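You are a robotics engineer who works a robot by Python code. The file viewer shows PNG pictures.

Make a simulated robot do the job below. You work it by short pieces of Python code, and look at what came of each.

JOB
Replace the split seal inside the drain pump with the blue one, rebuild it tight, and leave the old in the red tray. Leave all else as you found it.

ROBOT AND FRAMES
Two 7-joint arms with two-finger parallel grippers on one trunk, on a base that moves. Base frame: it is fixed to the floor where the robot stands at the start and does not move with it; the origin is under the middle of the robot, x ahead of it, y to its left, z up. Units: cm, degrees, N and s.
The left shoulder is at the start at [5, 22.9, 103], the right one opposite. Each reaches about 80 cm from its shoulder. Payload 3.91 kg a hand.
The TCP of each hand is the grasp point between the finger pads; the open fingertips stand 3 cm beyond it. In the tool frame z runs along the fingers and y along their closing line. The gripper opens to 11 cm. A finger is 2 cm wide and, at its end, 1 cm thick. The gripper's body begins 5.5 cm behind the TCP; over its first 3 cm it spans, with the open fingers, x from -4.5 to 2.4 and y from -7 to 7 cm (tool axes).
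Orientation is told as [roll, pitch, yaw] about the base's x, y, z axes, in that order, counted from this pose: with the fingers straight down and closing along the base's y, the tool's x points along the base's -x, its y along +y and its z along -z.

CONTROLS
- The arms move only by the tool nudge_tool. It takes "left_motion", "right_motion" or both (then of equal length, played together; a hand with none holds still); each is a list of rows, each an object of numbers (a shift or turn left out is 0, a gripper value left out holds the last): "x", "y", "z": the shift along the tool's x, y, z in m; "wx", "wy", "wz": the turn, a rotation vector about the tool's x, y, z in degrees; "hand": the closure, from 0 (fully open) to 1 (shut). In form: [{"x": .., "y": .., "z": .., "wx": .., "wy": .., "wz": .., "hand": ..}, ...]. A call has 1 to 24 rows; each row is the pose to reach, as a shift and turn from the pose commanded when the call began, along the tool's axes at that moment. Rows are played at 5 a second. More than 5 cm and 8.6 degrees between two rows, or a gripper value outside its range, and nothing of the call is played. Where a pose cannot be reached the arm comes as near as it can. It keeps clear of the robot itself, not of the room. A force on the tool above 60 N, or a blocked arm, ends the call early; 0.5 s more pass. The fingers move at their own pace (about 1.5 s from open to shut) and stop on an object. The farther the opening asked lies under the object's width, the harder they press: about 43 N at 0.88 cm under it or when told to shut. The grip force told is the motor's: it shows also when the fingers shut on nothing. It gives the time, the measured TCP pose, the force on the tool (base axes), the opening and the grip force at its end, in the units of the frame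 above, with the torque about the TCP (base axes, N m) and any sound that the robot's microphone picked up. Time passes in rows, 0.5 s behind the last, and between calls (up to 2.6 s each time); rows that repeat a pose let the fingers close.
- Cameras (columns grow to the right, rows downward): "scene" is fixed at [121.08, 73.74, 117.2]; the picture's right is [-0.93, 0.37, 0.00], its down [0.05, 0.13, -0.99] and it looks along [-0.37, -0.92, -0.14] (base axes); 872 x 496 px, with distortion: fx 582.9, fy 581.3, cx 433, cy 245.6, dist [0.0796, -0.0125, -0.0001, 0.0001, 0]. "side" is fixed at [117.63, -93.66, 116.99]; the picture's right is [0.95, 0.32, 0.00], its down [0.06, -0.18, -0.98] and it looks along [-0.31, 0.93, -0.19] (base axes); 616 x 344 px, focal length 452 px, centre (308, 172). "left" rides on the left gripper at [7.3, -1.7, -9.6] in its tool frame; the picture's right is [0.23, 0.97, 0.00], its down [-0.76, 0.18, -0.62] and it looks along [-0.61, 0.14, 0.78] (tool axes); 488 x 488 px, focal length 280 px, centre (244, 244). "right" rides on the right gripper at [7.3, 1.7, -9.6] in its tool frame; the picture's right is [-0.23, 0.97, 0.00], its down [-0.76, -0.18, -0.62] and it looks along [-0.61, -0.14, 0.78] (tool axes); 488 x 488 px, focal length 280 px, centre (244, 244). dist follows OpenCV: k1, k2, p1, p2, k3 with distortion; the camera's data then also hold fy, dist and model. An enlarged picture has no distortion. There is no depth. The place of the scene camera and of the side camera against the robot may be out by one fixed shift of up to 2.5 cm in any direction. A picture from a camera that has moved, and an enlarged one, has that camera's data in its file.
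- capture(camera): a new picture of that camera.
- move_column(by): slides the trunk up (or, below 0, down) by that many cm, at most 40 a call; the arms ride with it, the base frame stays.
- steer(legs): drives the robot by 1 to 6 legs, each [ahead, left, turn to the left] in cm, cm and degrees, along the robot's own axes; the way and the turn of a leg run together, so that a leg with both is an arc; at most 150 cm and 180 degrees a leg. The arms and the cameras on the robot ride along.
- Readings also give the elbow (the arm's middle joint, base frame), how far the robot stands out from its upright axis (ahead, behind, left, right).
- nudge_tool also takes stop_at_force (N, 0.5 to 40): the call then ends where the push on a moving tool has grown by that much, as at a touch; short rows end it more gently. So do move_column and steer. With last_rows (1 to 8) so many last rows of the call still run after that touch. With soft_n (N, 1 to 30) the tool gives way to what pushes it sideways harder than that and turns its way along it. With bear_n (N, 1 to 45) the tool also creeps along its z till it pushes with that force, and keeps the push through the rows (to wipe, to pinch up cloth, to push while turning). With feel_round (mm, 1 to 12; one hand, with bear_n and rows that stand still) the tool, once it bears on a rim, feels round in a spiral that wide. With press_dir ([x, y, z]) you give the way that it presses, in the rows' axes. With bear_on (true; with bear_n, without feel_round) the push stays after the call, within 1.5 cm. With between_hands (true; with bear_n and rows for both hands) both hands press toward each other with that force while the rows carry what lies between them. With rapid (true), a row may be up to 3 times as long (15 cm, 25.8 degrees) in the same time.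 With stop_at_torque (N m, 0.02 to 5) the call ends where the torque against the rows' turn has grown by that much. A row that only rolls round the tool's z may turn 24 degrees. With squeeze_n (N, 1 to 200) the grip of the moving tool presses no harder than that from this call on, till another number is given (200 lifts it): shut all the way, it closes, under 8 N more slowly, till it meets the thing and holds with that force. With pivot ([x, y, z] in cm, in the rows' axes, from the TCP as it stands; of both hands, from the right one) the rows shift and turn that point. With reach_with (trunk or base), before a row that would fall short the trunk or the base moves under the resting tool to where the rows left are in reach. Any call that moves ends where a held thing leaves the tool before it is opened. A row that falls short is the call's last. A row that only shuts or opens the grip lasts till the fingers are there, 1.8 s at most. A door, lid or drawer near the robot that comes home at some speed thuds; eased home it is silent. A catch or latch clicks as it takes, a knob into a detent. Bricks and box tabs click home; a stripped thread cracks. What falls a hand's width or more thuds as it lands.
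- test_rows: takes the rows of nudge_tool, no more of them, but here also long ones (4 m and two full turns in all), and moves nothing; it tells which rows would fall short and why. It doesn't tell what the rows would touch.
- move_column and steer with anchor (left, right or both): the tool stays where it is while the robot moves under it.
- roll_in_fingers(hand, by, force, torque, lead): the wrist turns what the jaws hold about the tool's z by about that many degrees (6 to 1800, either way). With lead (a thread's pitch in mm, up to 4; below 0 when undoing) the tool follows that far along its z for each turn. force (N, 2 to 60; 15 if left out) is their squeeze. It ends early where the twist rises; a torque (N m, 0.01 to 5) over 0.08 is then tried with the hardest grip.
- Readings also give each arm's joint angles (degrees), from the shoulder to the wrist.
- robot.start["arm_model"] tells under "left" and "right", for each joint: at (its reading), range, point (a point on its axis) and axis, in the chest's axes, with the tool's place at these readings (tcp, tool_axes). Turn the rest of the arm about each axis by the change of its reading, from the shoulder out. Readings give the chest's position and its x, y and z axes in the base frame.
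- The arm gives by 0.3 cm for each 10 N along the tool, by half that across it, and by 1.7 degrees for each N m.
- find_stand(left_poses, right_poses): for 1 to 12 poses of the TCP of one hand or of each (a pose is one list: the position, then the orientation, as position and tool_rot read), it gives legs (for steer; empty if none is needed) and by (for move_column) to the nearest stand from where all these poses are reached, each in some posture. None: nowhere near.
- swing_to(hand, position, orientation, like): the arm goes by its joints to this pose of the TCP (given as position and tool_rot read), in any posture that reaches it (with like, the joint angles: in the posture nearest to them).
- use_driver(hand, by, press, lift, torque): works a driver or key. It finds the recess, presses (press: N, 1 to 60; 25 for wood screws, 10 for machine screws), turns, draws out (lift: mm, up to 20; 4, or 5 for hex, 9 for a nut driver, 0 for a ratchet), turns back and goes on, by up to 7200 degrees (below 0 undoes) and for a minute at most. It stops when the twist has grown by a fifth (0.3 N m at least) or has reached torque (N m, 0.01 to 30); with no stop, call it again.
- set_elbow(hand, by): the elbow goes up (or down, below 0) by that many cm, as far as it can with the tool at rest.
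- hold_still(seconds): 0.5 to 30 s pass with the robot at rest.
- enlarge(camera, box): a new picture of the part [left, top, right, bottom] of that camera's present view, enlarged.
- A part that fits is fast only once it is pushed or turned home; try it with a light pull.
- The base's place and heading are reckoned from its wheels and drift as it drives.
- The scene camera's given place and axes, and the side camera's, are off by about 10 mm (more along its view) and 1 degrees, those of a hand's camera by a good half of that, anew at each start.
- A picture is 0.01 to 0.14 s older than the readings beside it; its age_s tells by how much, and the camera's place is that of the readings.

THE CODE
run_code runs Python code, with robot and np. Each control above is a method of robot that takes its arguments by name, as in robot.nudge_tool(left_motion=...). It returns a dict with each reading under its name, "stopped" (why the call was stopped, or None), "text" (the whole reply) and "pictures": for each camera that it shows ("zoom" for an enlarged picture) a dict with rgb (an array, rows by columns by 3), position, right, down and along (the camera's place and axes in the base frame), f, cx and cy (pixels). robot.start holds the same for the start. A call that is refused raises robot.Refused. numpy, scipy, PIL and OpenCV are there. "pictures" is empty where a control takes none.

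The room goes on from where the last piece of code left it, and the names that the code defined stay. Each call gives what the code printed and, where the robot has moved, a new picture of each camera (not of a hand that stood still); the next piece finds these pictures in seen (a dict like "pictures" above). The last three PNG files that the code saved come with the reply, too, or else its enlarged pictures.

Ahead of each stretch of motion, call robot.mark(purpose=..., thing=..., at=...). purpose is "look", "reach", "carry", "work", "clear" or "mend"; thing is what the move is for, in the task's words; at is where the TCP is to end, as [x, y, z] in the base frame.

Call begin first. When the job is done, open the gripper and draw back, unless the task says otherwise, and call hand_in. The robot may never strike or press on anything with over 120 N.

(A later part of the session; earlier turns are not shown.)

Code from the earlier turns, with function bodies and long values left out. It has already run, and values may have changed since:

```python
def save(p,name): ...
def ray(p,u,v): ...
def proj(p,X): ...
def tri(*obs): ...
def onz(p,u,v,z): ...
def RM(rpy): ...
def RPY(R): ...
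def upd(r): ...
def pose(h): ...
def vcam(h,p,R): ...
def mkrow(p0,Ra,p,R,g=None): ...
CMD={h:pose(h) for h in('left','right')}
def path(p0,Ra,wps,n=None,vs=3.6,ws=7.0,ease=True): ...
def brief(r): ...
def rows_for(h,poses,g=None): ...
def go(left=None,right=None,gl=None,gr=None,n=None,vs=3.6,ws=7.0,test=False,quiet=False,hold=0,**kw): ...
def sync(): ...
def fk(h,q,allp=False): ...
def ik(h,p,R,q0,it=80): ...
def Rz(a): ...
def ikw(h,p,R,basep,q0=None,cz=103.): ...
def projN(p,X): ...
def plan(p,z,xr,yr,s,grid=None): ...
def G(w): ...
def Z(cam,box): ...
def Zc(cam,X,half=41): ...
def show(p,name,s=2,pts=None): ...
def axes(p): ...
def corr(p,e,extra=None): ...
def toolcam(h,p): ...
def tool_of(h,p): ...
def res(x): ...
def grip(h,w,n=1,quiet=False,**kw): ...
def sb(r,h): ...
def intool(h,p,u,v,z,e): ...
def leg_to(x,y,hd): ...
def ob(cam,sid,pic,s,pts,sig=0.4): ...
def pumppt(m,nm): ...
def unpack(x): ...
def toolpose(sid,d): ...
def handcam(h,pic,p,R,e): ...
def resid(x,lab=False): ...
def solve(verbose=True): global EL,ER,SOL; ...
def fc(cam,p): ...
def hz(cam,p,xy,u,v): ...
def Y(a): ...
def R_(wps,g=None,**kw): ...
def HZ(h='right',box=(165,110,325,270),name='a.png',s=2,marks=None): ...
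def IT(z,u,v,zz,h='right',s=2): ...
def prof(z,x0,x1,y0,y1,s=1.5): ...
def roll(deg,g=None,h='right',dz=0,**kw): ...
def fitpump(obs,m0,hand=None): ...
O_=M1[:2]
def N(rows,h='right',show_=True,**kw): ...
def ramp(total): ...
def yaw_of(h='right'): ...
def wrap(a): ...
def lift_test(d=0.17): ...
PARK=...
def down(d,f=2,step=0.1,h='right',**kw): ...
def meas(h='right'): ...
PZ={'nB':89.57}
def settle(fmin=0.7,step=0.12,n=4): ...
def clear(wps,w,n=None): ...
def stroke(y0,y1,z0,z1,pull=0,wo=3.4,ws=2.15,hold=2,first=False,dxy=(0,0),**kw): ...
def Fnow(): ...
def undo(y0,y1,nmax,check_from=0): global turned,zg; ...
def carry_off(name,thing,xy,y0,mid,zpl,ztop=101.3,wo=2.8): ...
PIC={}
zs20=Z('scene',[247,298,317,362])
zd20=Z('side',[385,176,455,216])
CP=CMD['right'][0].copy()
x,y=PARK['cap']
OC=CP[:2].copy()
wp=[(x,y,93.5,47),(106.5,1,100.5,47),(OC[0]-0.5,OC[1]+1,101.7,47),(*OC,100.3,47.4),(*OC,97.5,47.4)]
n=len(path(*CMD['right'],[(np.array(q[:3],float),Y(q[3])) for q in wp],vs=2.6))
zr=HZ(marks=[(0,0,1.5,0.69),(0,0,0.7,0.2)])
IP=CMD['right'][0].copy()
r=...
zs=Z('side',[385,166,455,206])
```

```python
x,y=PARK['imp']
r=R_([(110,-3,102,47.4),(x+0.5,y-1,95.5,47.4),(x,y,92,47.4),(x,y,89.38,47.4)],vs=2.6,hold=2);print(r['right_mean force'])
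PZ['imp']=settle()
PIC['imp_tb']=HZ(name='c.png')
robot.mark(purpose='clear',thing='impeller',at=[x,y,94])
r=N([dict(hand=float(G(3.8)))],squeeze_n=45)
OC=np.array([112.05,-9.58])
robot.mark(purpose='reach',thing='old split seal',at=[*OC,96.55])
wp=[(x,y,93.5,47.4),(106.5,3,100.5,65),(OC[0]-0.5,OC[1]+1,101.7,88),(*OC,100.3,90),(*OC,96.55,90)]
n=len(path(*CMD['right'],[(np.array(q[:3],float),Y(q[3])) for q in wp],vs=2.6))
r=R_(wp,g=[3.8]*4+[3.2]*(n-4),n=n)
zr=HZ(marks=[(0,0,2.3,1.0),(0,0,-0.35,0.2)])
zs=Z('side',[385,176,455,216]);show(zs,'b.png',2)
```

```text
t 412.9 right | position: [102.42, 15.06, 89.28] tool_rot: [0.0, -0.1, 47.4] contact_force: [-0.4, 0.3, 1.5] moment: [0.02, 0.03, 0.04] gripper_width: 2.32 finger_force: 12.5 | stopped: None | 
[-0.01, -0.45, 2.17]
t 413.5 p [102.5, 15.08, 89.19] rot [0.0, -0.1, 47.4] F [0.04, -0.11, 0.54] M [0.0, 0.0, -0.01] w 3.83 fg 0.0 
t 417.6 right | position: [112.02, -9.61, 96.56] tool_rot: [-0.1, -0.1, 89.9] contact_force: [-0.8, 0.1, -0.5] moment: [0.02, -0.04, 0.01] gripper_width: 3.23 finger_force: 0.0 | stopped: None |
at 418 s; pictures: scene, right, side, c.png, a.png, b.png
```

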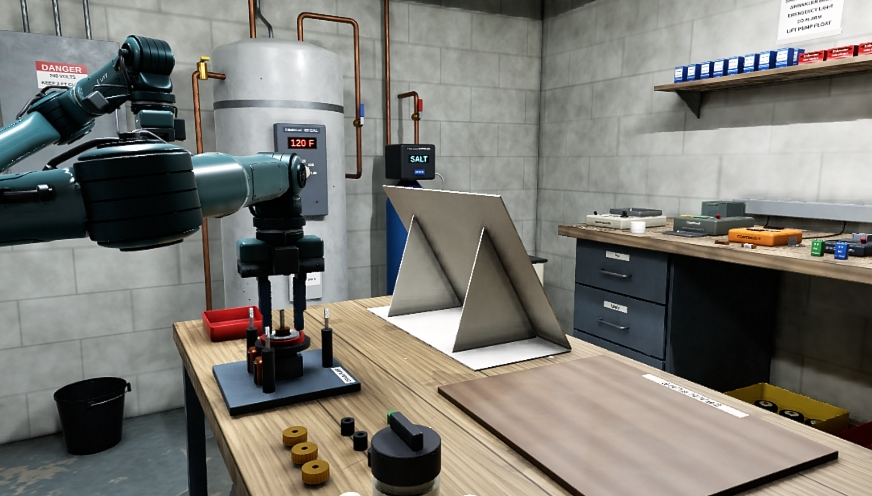

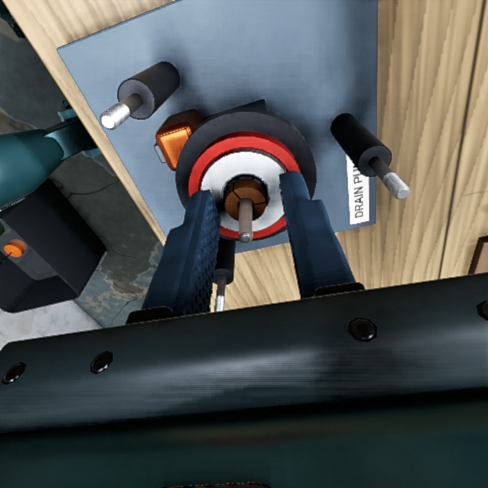

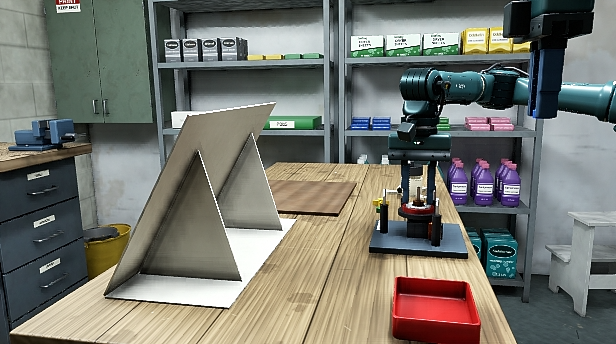

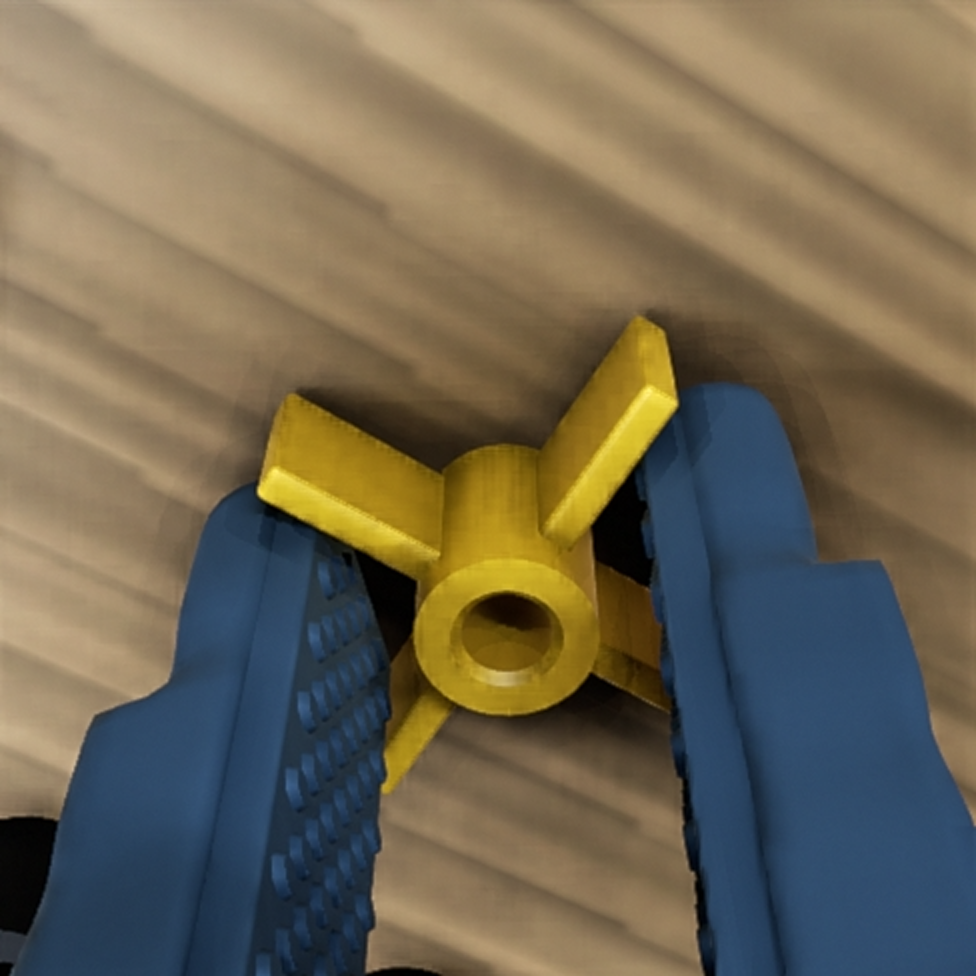

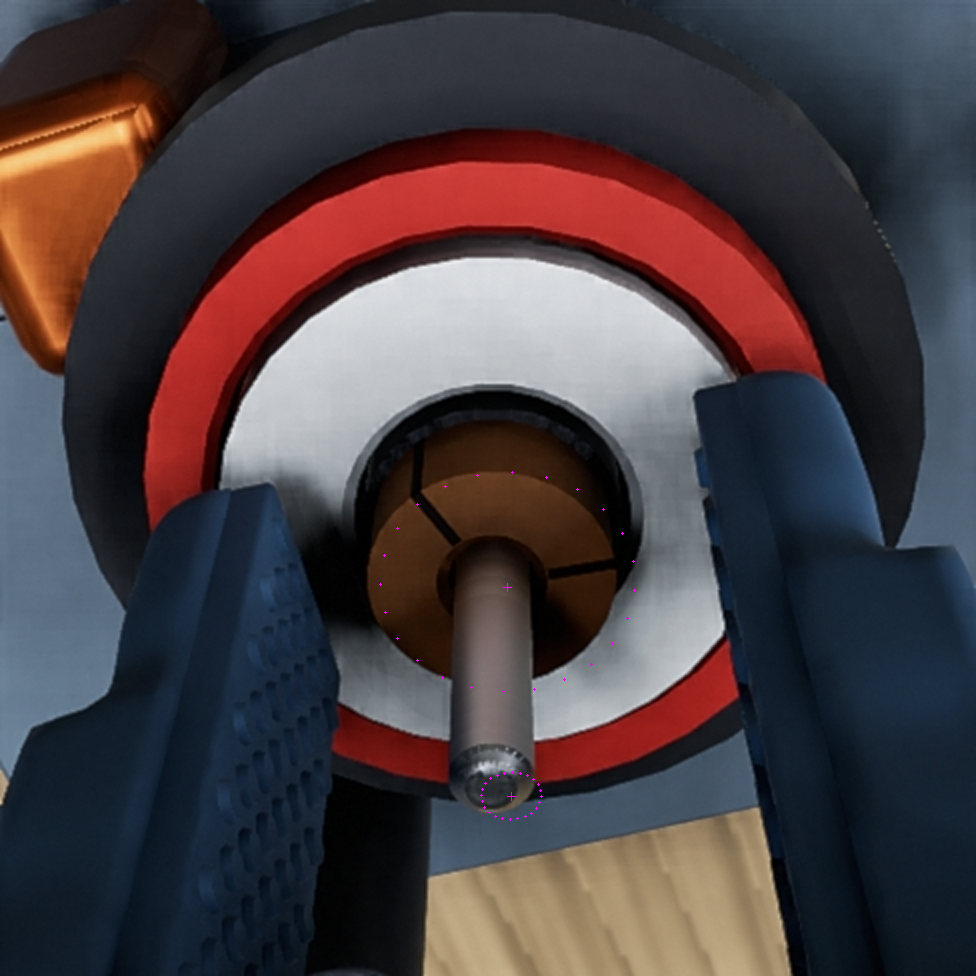

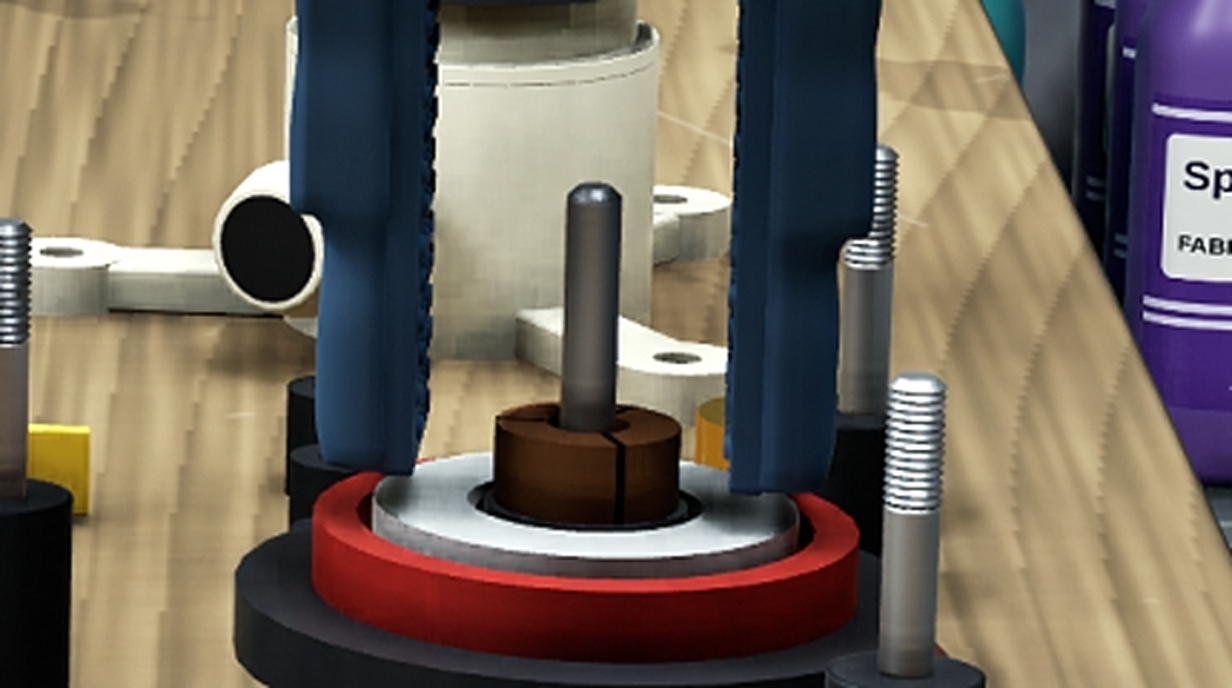

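```python
r=N([dict(y=-0.0010,x=0.0003,hand=float(G(2.6))),dict(y=-0.0010,x=0.0003,hand=float(G(2.6))),dict(y=-0.0010,x=0.0003,hand=float(G(1.5)))])
SP=CMD['right'][0].copy();print(SP)
robot.mark(purpose='carry',thing='old split seal',at=[115.8,-38,89.8])
r=N([dict(z=-d/100) for d in(0.1,0.25,0.45,0.7,1.0,1.4,1.8,2.2,2.6,3.0,3.5,4.0,4.5)],stop_at_force=7)
zr=HZ()
zs=Z('side',[385,166,455,216]);show(zs,'b.png',2)
CMD['left']=pose('left');CMD['left']=(CMD['left'][0],Y(-175))
wr=[((113,-18,101.8),Y(95)),((115.3,-33,98),Y(103)),((115.8,-38,93.5),Y(105)),((115.8,-38,89.9),Y(105))]
wl=[((128.5,-49,112),Y(-175)),((129,-52,111),Y(-175))]
go(right=wr,left=wl,vs=2.6,test=True)
```

```text
t 418.5 p [112.15, -9.56, 96.52] rot [-0.1, -0.1, 89.9] F [0.36, 0.25, -0.16] M [-0.05, 0.01, 0.01] w 1.94 fg 16.9 
[112.15  -9.61  96.55]
t 421.6 p [112.31, -9.43, 101.08] rot [-0.1, 0.0, 89.9] F [-0.8, 0.0, -1.3] M [0.01, -0.01, 0.02] w 1.94 fg 16.5 
every row is in reach
at 422 s; pictures: scene, right, side, a.png, b.png
```

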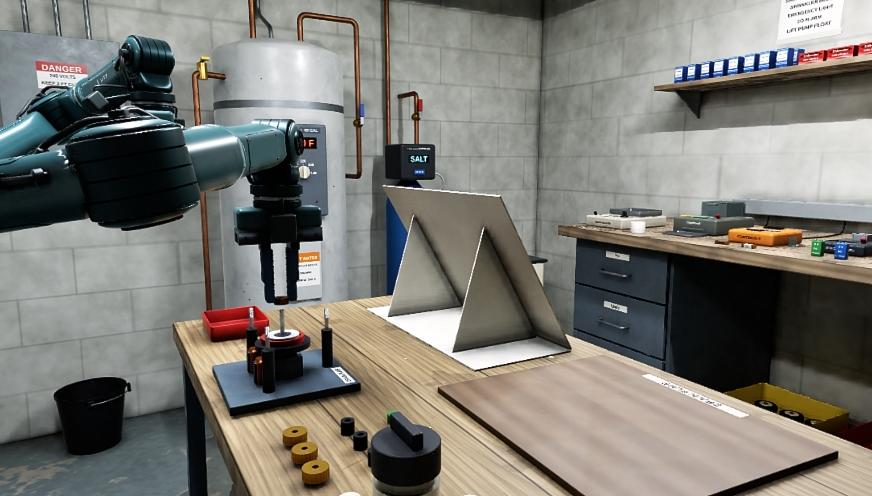

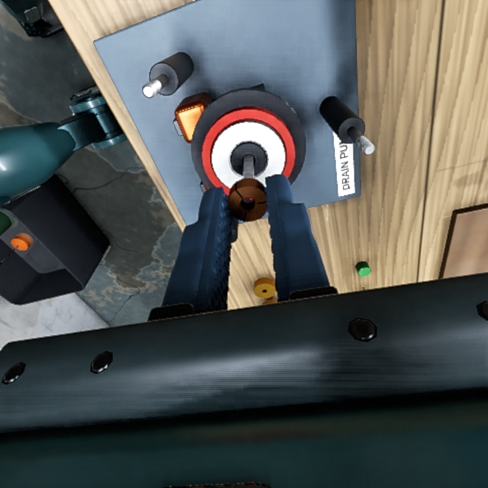

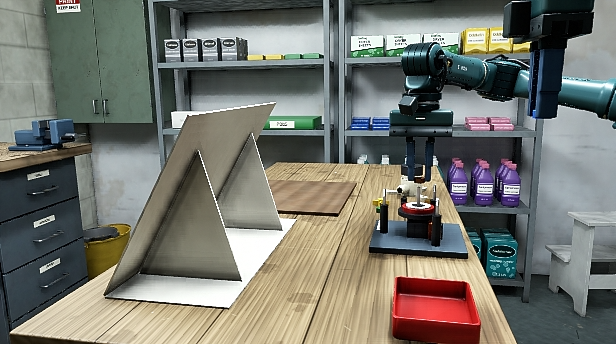

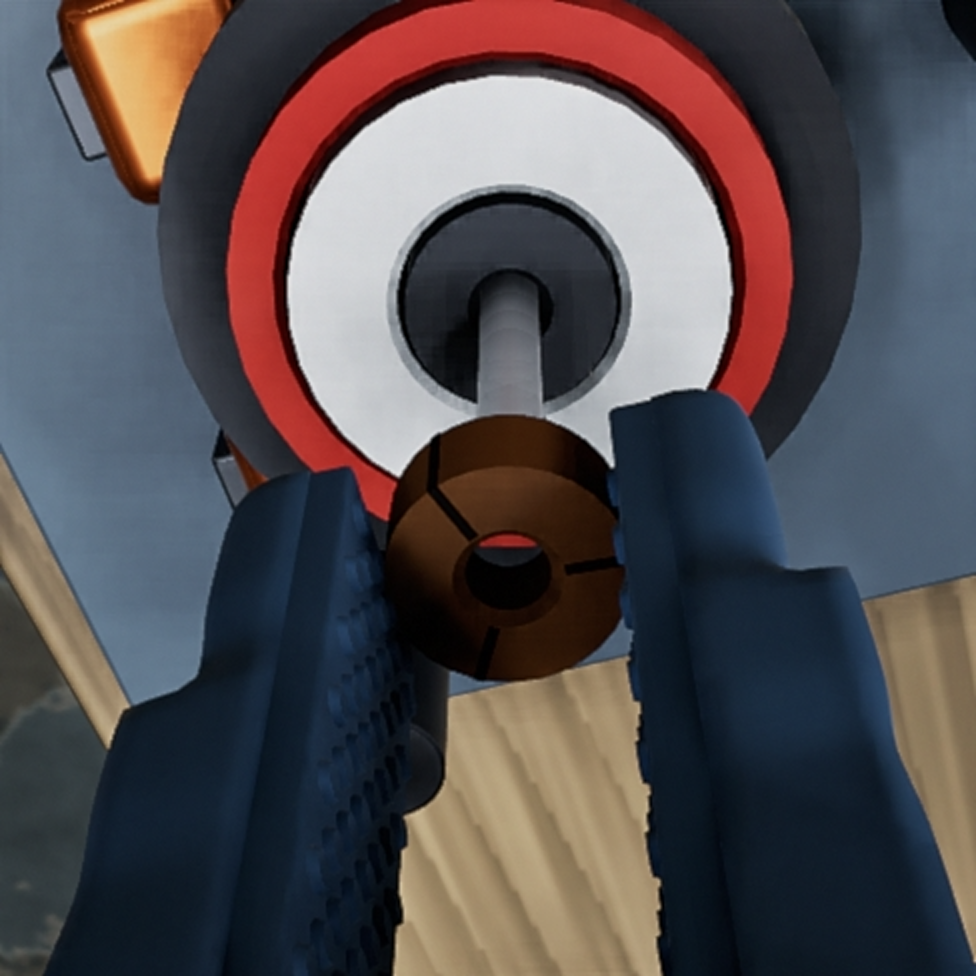

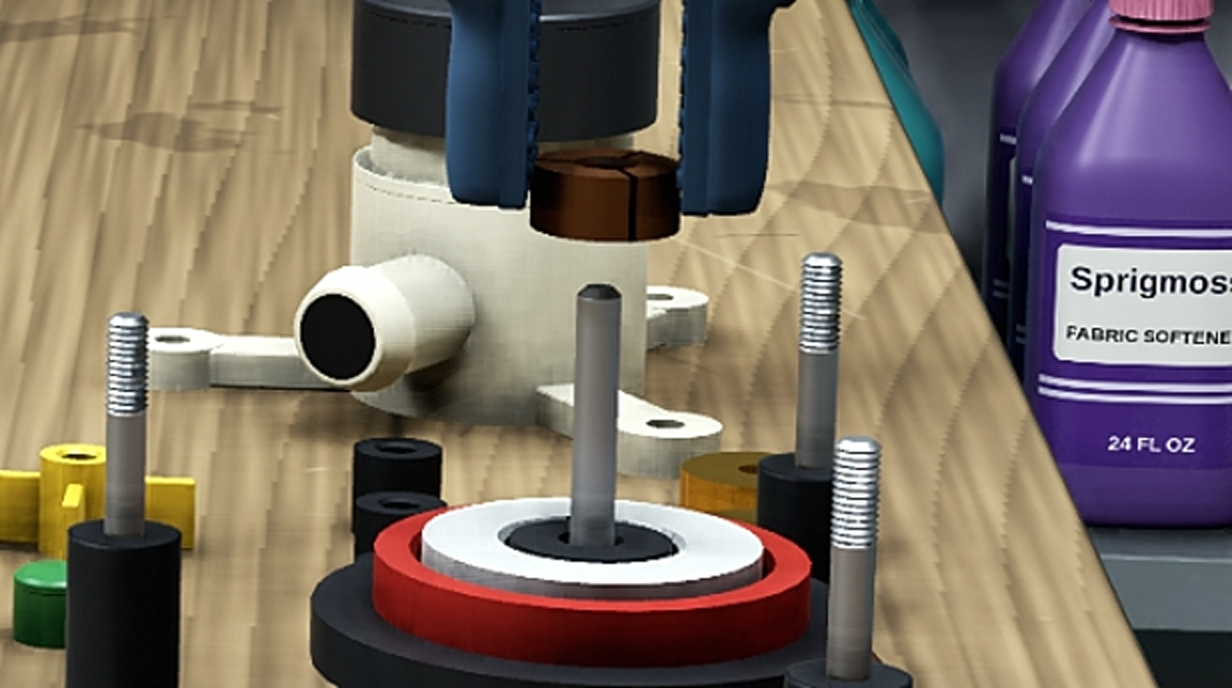

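```python
r=go(right=wr,left=wl,vs=2.6,hold=2,quiet=True);sb(r,'right');sb(r,'left');print(r['right_mean force'])
print(settle(step=0.15,n=4))
zr=HZ(box=(40,20,440,420))
zs=Z('side',[375,262,500,344]);show(zs,'b.png',1.5)
```

```text
t 425.5 right | position: [115.98, -38.02, 89.86] tool_rot: [0.1, 0.1, 104.6] contact_force: [-0.1, -0.1, -1.0] moment: [0.02, -0.02, -0.01] gripper_width: 1.94 finger_force: 17.3 | stopped: None | 
t 425.5 left | position: [128.99, -51.98, 110.92] tool_rot: [-0.1, -0.2, -174.7] contact_force: [0.0, 0.3, -0.5] moment: [-0.01, 0.01, 0.0] gripper_width: 1.87 finger_force: 19.7 | stopped: None | 
[0.01, -0.25, -0.01]
t 426.2 p [115.74, -38.01, 89.93] rot [0.0, 0.1, 104.6] F [0.4, -0.54, 0.06] M [0.0, -0.01, 0.0] w 1.94 fg 16.6 
t 426.9 p [115.92, -37.96, 89.76] rot [0.1, 0.1, 104.6] F [-0.15, 0.29, 2.8] M [0.05, -0.02, -0.02] w 1.94 fg 16.9 
89.6
at 427 s; pictures: scene, right, left, side, a.png, b.png
```

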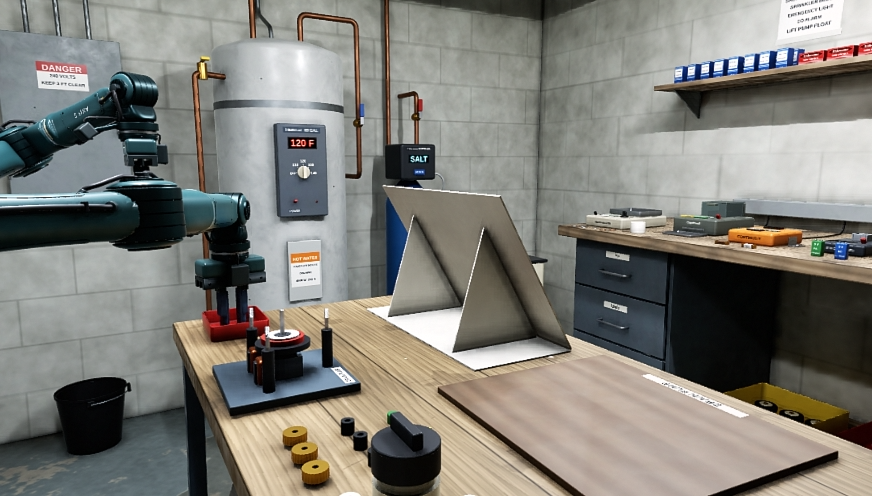

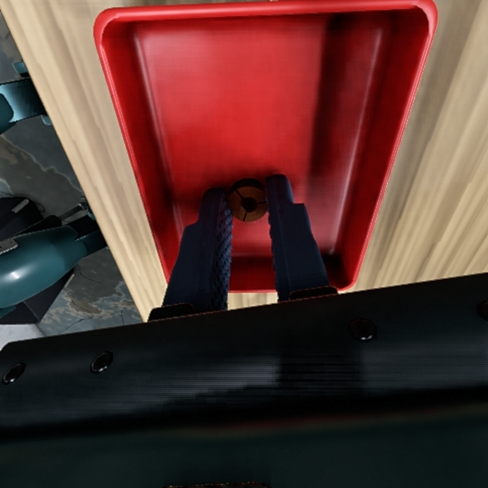

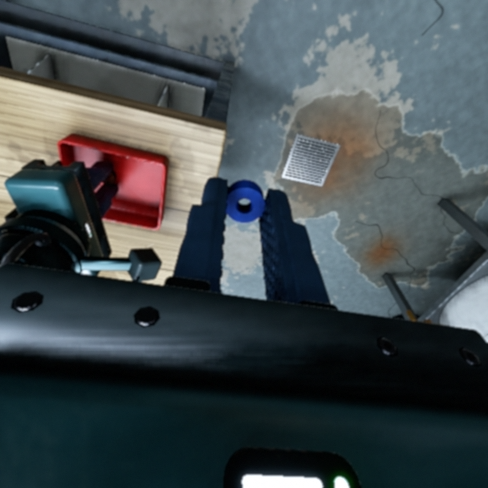

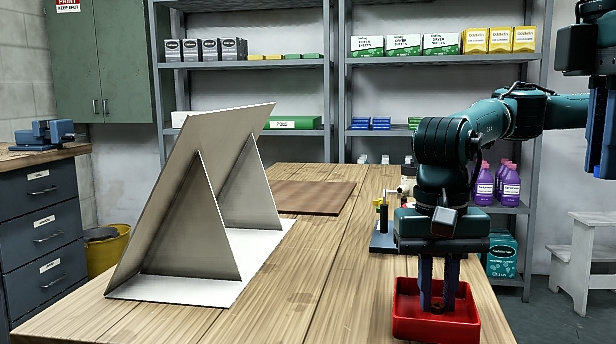

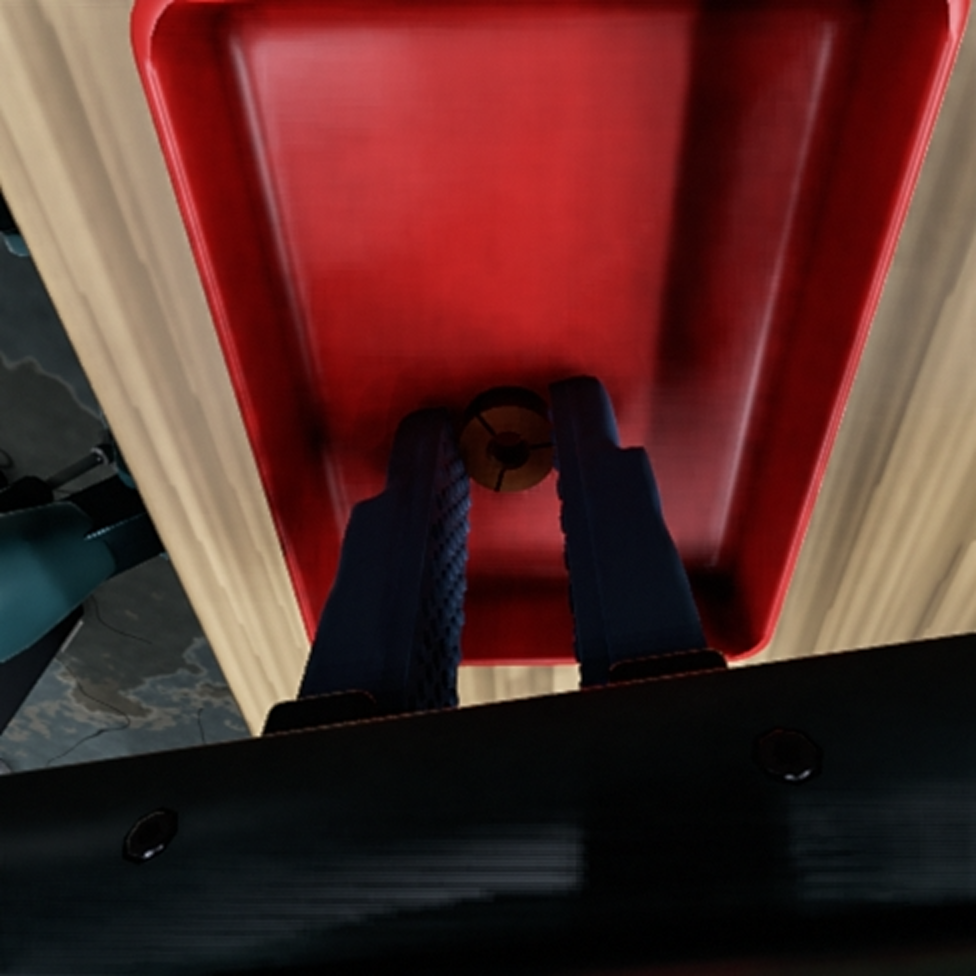

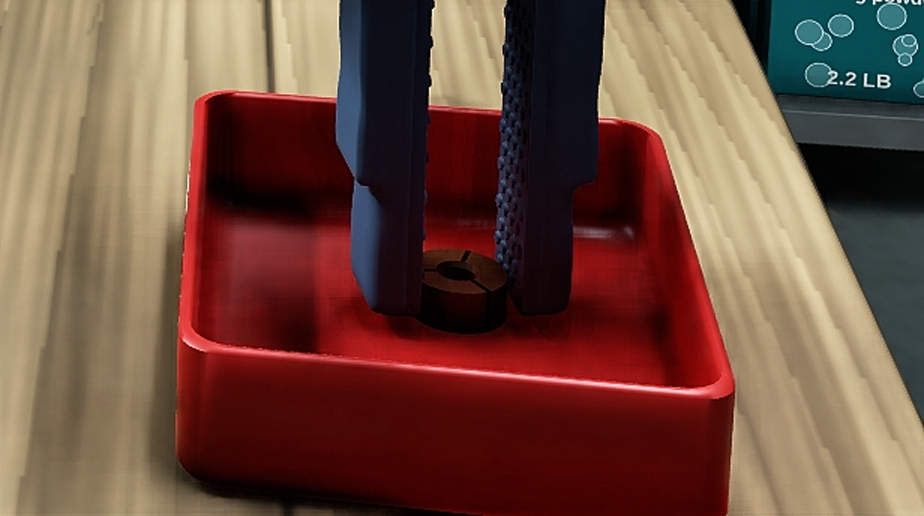

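```python
robot.mark(purpose='clear',thing='old split seal',at=[115.8,-38,95])
r=N([dict(hand=float(G(3.6)))])
x,y=PARK['imp']
wr=[((115.8,-38,94.5),Y(105)),((114,-26,102.5),Y(95)),((108.5,-4,103),Y(68)),((x+0.3,y-0.8,96),Y(48)),((x,y,93.3),Y(47.4))]
pr=path(*CMD['right'],wr,n=24)
wl=[((120,-30,106.5),Y(-172)),((112.6,-10.6,103.3),Y(-168)),((112.15,-9.55,101.7),Y(-168))]
pl=[CMD['left']]*9+path(*CMD['left'],wl,n=15)
print(min(np.linalg.norm(a[0]-b[0]) for a,b in zip(pr,pl)),[round(np.linalg.norm(a[0]-b[0])) for a,b in zip(pr,pl)])
a=dict(right_motion=rows_for('right',pr,G(3.8)),left_motion=rows_for('left',pl))
t=robot.test_rows(**a)['text'];print(t)
if 'every row' in t:
    robot.mark(purpose='carry',thing='blue seal',at=[112.15,-9.55,96.6])
    r=upd(robot.nudge_tool(**a));sb(r,'right');sb(r,'left');print(r['left_joint angles'])
    CMD['right']=(np.array(wr[-1][0],float),wr[-1][1]);CMD['left']=(np.array(wl[-1][0],float),wl[-1][1])
    zl=HZ('left',marks=[(0,0,2.3,1.0),(0,0,4.75,0.2),(0,0,8.3,2.3)])
    zs=Z('side',[380,160,460,216]);show(zs,'b.png',2)
    zs2=Z('scene',[247,275,317,345]);show(zs2,'c.png',1.5)
```

```text
t 427.5 p [115.97, -38.0, 89.67] rot [0.1, 0.1, 104.6] F [0.1, 0.18, 1.04] M [0.0, 0.03, -0.04] w 3.6 fg 0.1 
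24.544983365940638 [28, 26, 25, 25, 25, 27, 30, 32, 35, 37, 37, 36, 36, 35, 34, 34, 33, 33, 32, 31, 30, 29, 28, 28]
every row is in reach
t 432.7 right | position: [102.39, 15.03, 93.21] tool_rot: [-0.3, -0.1, 47.3] contact_force: [0.1, 0.3, 0.4] moment: [0.02, 0.01, -0.02] gripper_width: 3.81 finger_force: 0.1 | stopped: None | 
t 432.7 left | position: [112.22, -9.47, 101.81] tool_rot: [-0.1, 0.0, -168.1] contact_force: [0.8, 0.2, -0.5] moment: [0.02, 0.01, 0.01] gripper_width: 1.87 finger_force: 20.1 | stopped: None | 
[105.4, -19.9, -97.1, 39.0, -71.4, 93.5, -114.3]
at 433 s; pictures: scene, right, left, side, a.png, b.png, c.png
```

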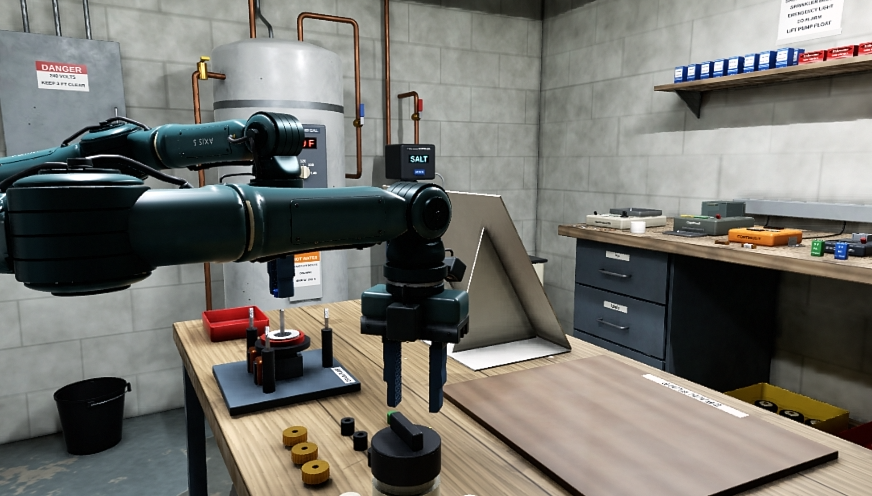

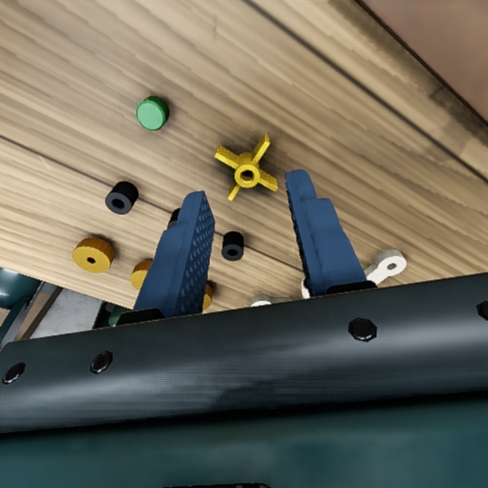

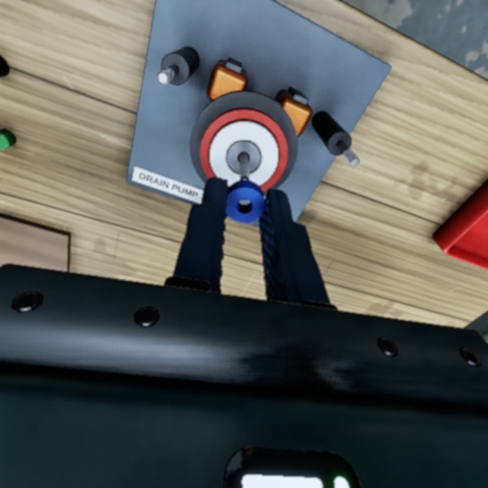

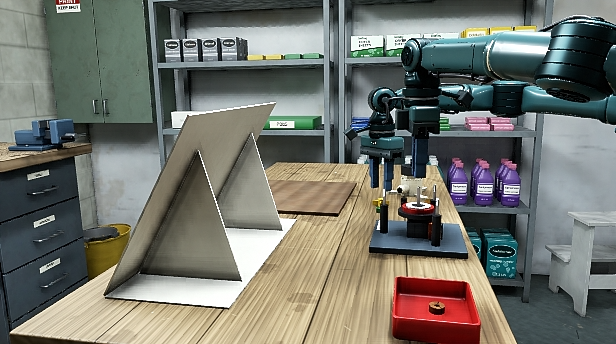

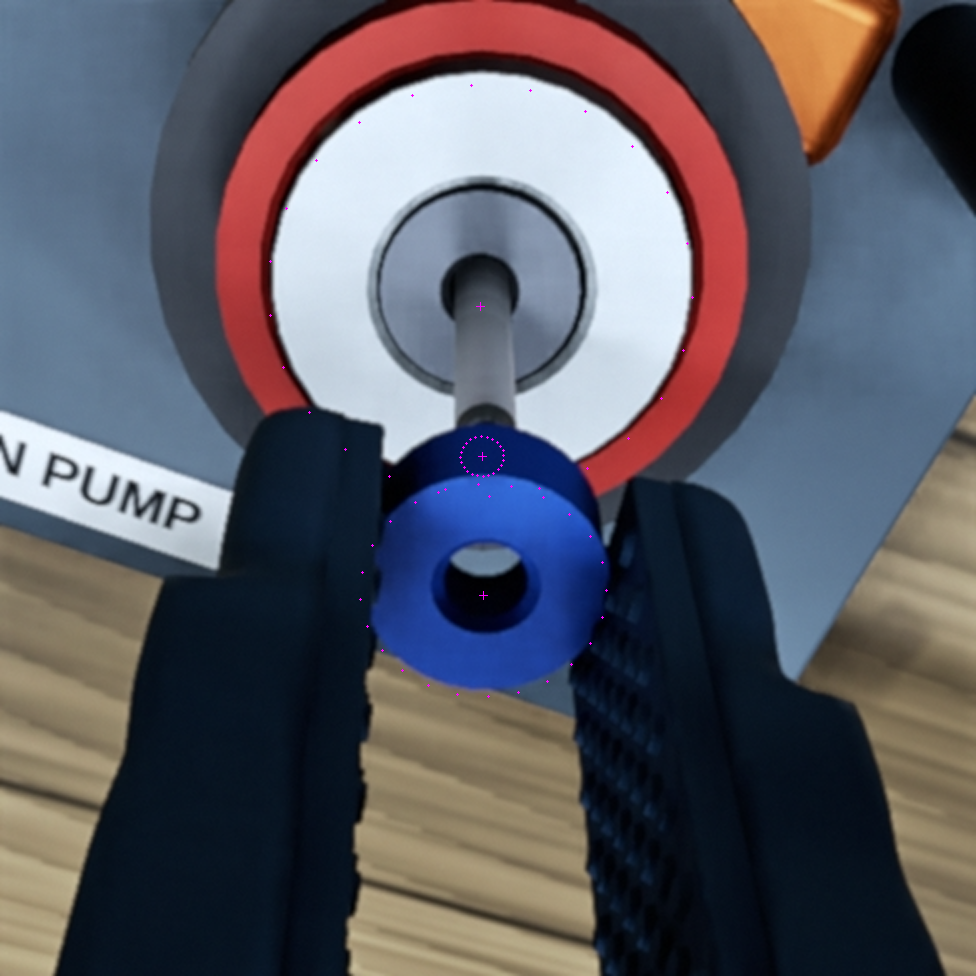

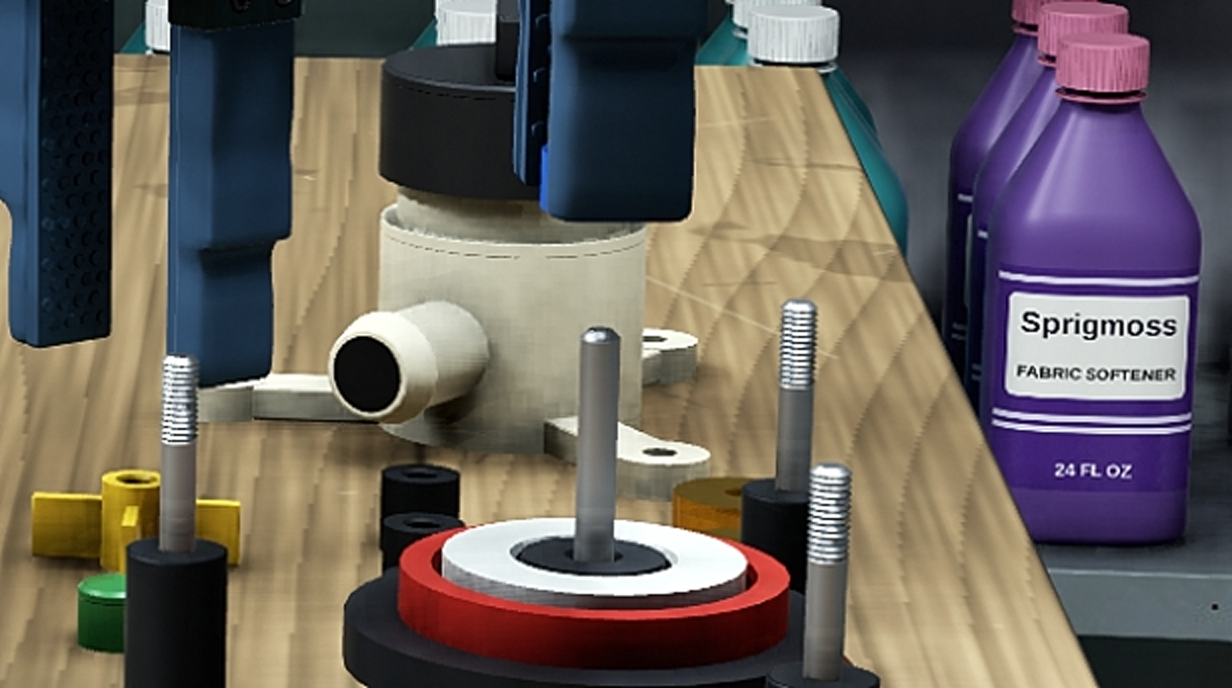

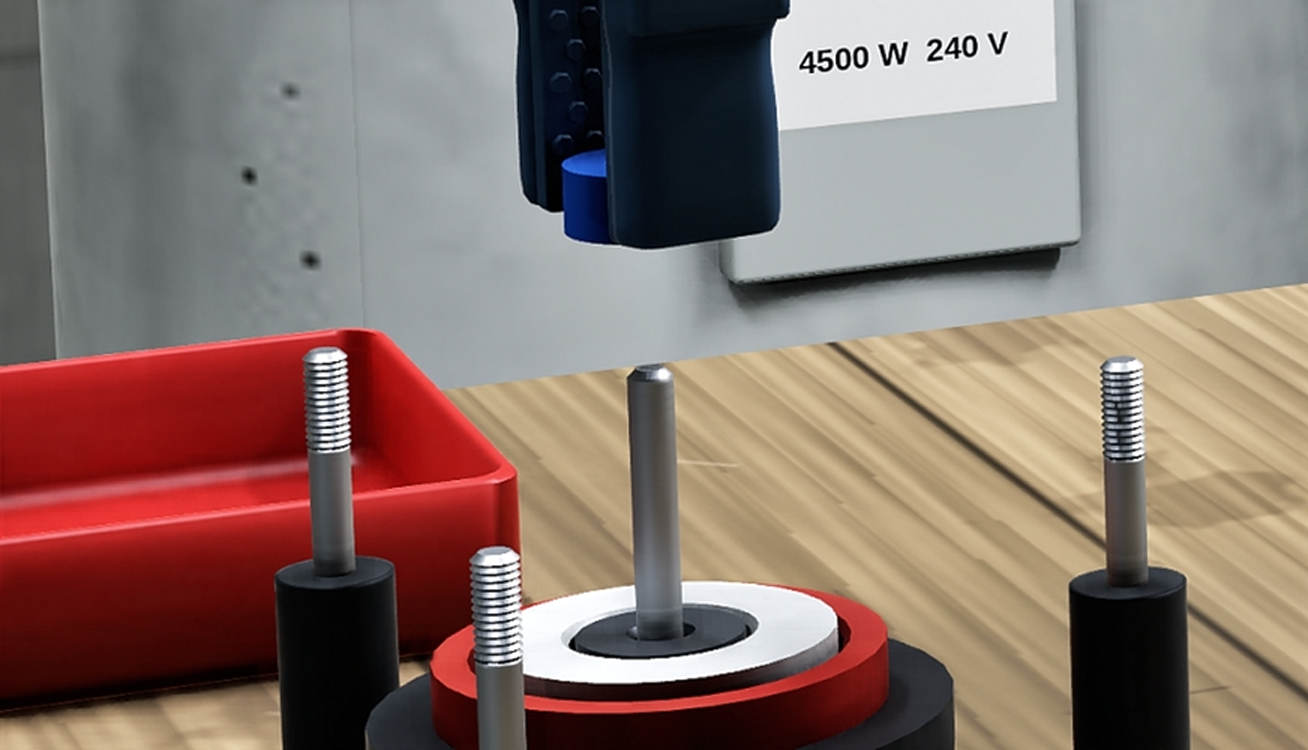

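```python
print('scene seal edge',hz('scene',zs2,O_,562.5/1.5,170/1.5),hz('scene',zs2,O_,564.5/1.5,233/1.5),'shaft',hz('scene',zs2,O_,650/1.5,368/1.5),hz('scene',zs2,O_,659/1.5,630/1.5))
print('side seal edge',hz('side',zs,O_,541/2,175/2),'shaft',hz('side',zs,O_,599.5/2,332/2))
print('old seal edges, same way',hz('scene',zs20,O_,571/1.5,358/1.5),hz('side',zd20,O_,494/2,417/2))
print('seal in tool',IT(zl,486.5,586,2.3,'left'))
for zz in(8.4,8.5,8.6):print('rotor in tool',IT(zl,480.5,289,zz,'left'), np.linalg.norm(IT(zl,271,280,zz,'left')-IT(zl,693,280,zz,'left')))
print('shaft near tip',IT(zl,486,425,5.3,'left'))
```

```text
scene seal edge (np.float64(99.66), np.float64(0.98)) (np.float64(98.82), np.float64(0.98)) shaft (np.float64(96.95), np.float64(-0.03)) (np.float64(93.41), np.float64(-0.02))
side seal edge (np.float64(99.29), np.float64(0.96)) shaft (np.float64(96.87), np.float64(0.02))
old seal edges, same way (np.float64(94.26), np.float64(0.96)) (np.float64(94.26), np.float64(1.0))
seal in tool [0.08 0.01 2.3 ]
rotor in tool [ 0.15 -0.03  8.4 ] 4.569515191535813
rotor in tool [ 0.11 -0.02  8.5 ] 4.594816025660977
rotor in tool [ 0.07 -0.01  8.6 ] 4.6201168597861395
shaft near tip [0.06 0.03 5.3 ]
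at 433 s; pictures: none, as the robot has not moved
```

```python
r=N([dict(z=d/100) for d in(0.4,0.9,1.4,1.75,2.0,2.25,2.55,2.95,3.4,3.85,4.3,4.7,5.0,5.2,5.35,5.45,5.55,5.55,5.55)],h='left',stop_at_force=8)
zl=HZ('left')
zs2=Z('scene',[247,298,317,362]);show(zs2,'c.png',1.5)
```

```text
t 436.7 p [111.99, -9.53, 96.15] rot [-0.1, -0.1, -168.0] F [0.27, -0.27, 4.73] M [-0.07, 0.05, 0.0] w 1.87 fg 20.0
at 437 s; pictures: scene, left, side, a.png, c.png
```

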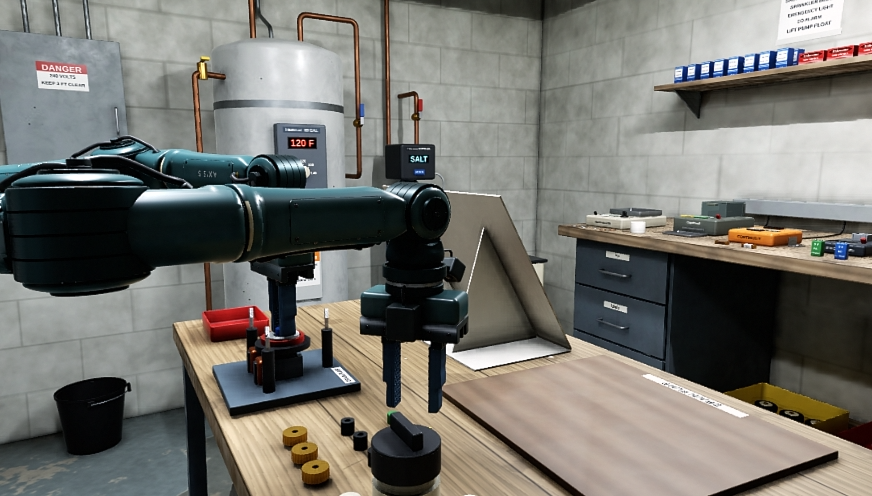

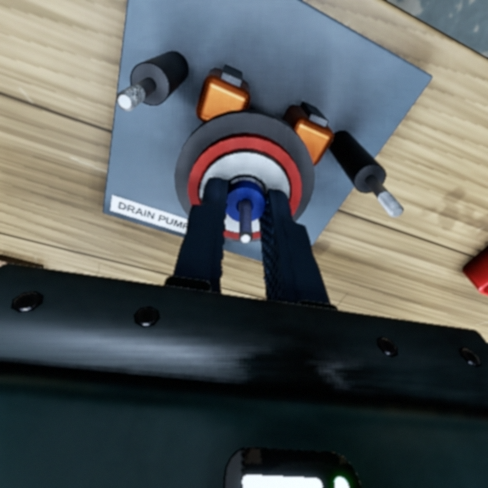

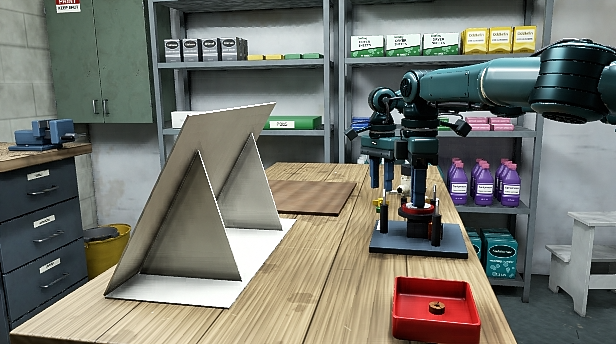

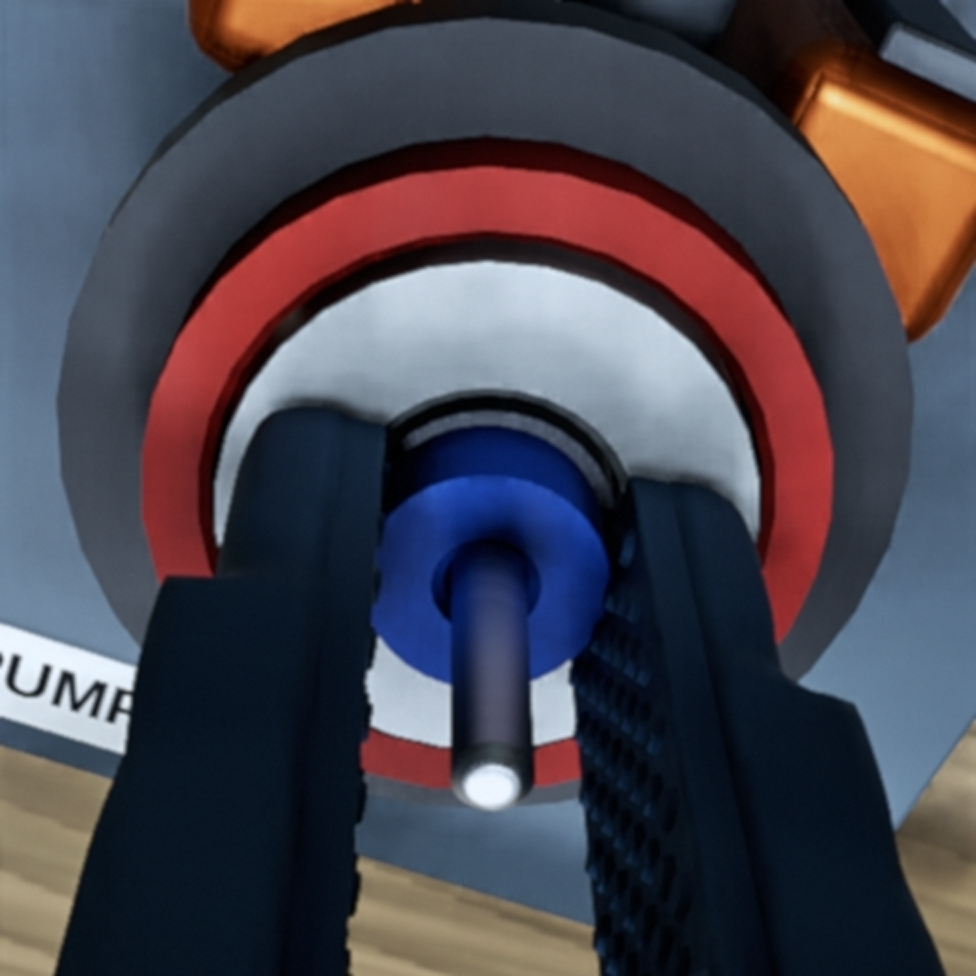

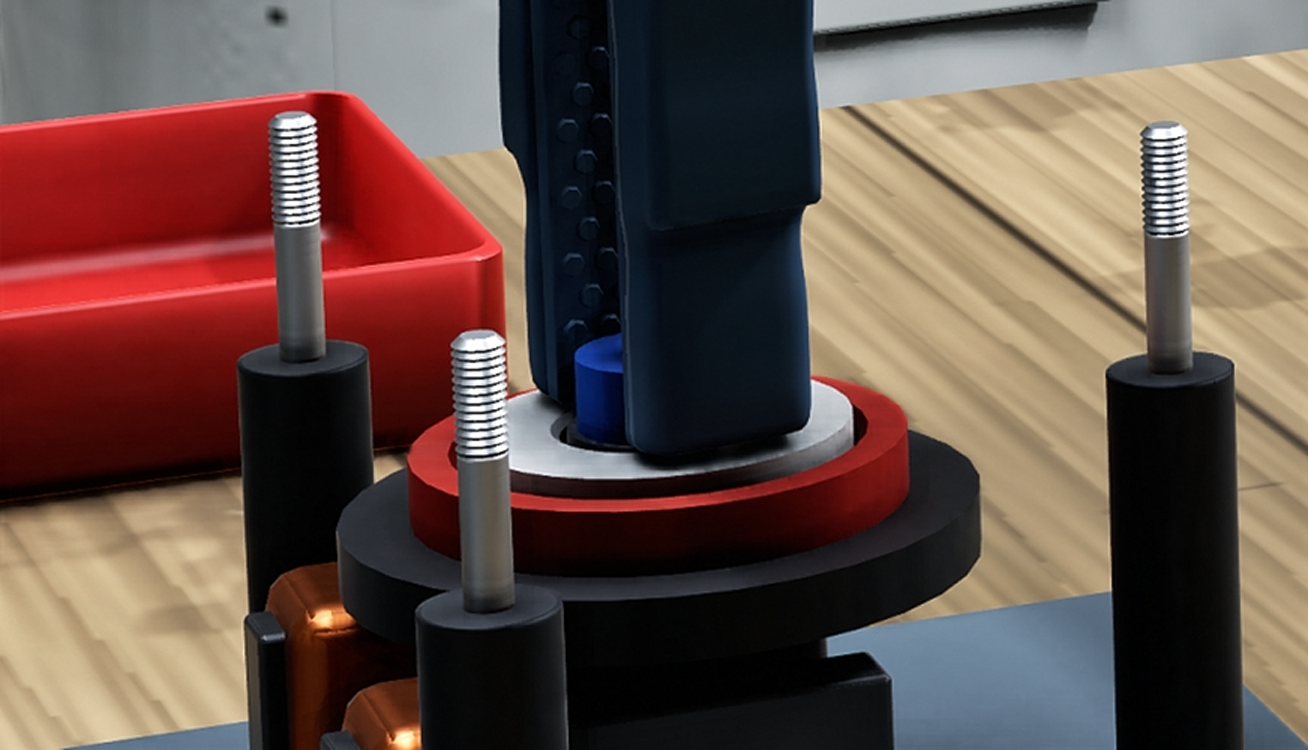

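```python
robot.mark(purpose='clear',thing='blue seal',at=[127,-42,111])
r=N([dict(hand=float(G(3.6)))],h='left')
pl0=CMD['left'][0]
x,y=PARK['imp']
wl=[((pl0[0],pl0[1],101.8),Y(-168)),((115,-16,105.5),Y(-170)),((127.5,-42,111),Y(-175))]
pl=path(*CMD['left'],wl,vs=3.0);n=len(pl)
pr=[CMD['right']]*(n-6)+path(*CMD['right'],[((x,y,89.45),Y(47.4))],n=6)
r=upd(robot.nudge_tool(right_motion=rows_for('right',pr),left_motion=rows_for('left',pl)));sb(r,'right');sb(r,'left')
CMD['right']=pr[-1];CMD['left']=pl[-1]
zr=HZ(marks=[(0,0,1.5,0.69)])
zs2=Z('scene',[247,298,317,362]);show(zs2,'c.png',1.5)
```

```text
t 437.7 p [111.99, -9.54, 96.15] rot [-0.1, 0.0, -168.0] F [-0.15, 0.01, 0.18] M [0.0, 0.03, -0.02] w 3.58 fg 0.1 
t 441.7 right | position: [102.3, 15.19, 89.28] tool_rot: [-0.4, -0.1, 47.3] contact_force: [0.2, -0.1, 0.1] moment: [-0.01, 0.02, 0.0] gripper_width: 3.81 finger_force: 0.1 | stopped: None | 
t 441.7 left | position: [127.52, -41.91, 110.92] tool_rot: [0.1, -0.3, -175.1] contact_force: [0.4, 0.4, -0.5] moment: [0.06, 0.05, 0.0] gripper_width: 3.58 finger_force: 0.1 | stopped: None |
at 442 s; pictures: scene, right, left, side, a.png, c.png
```

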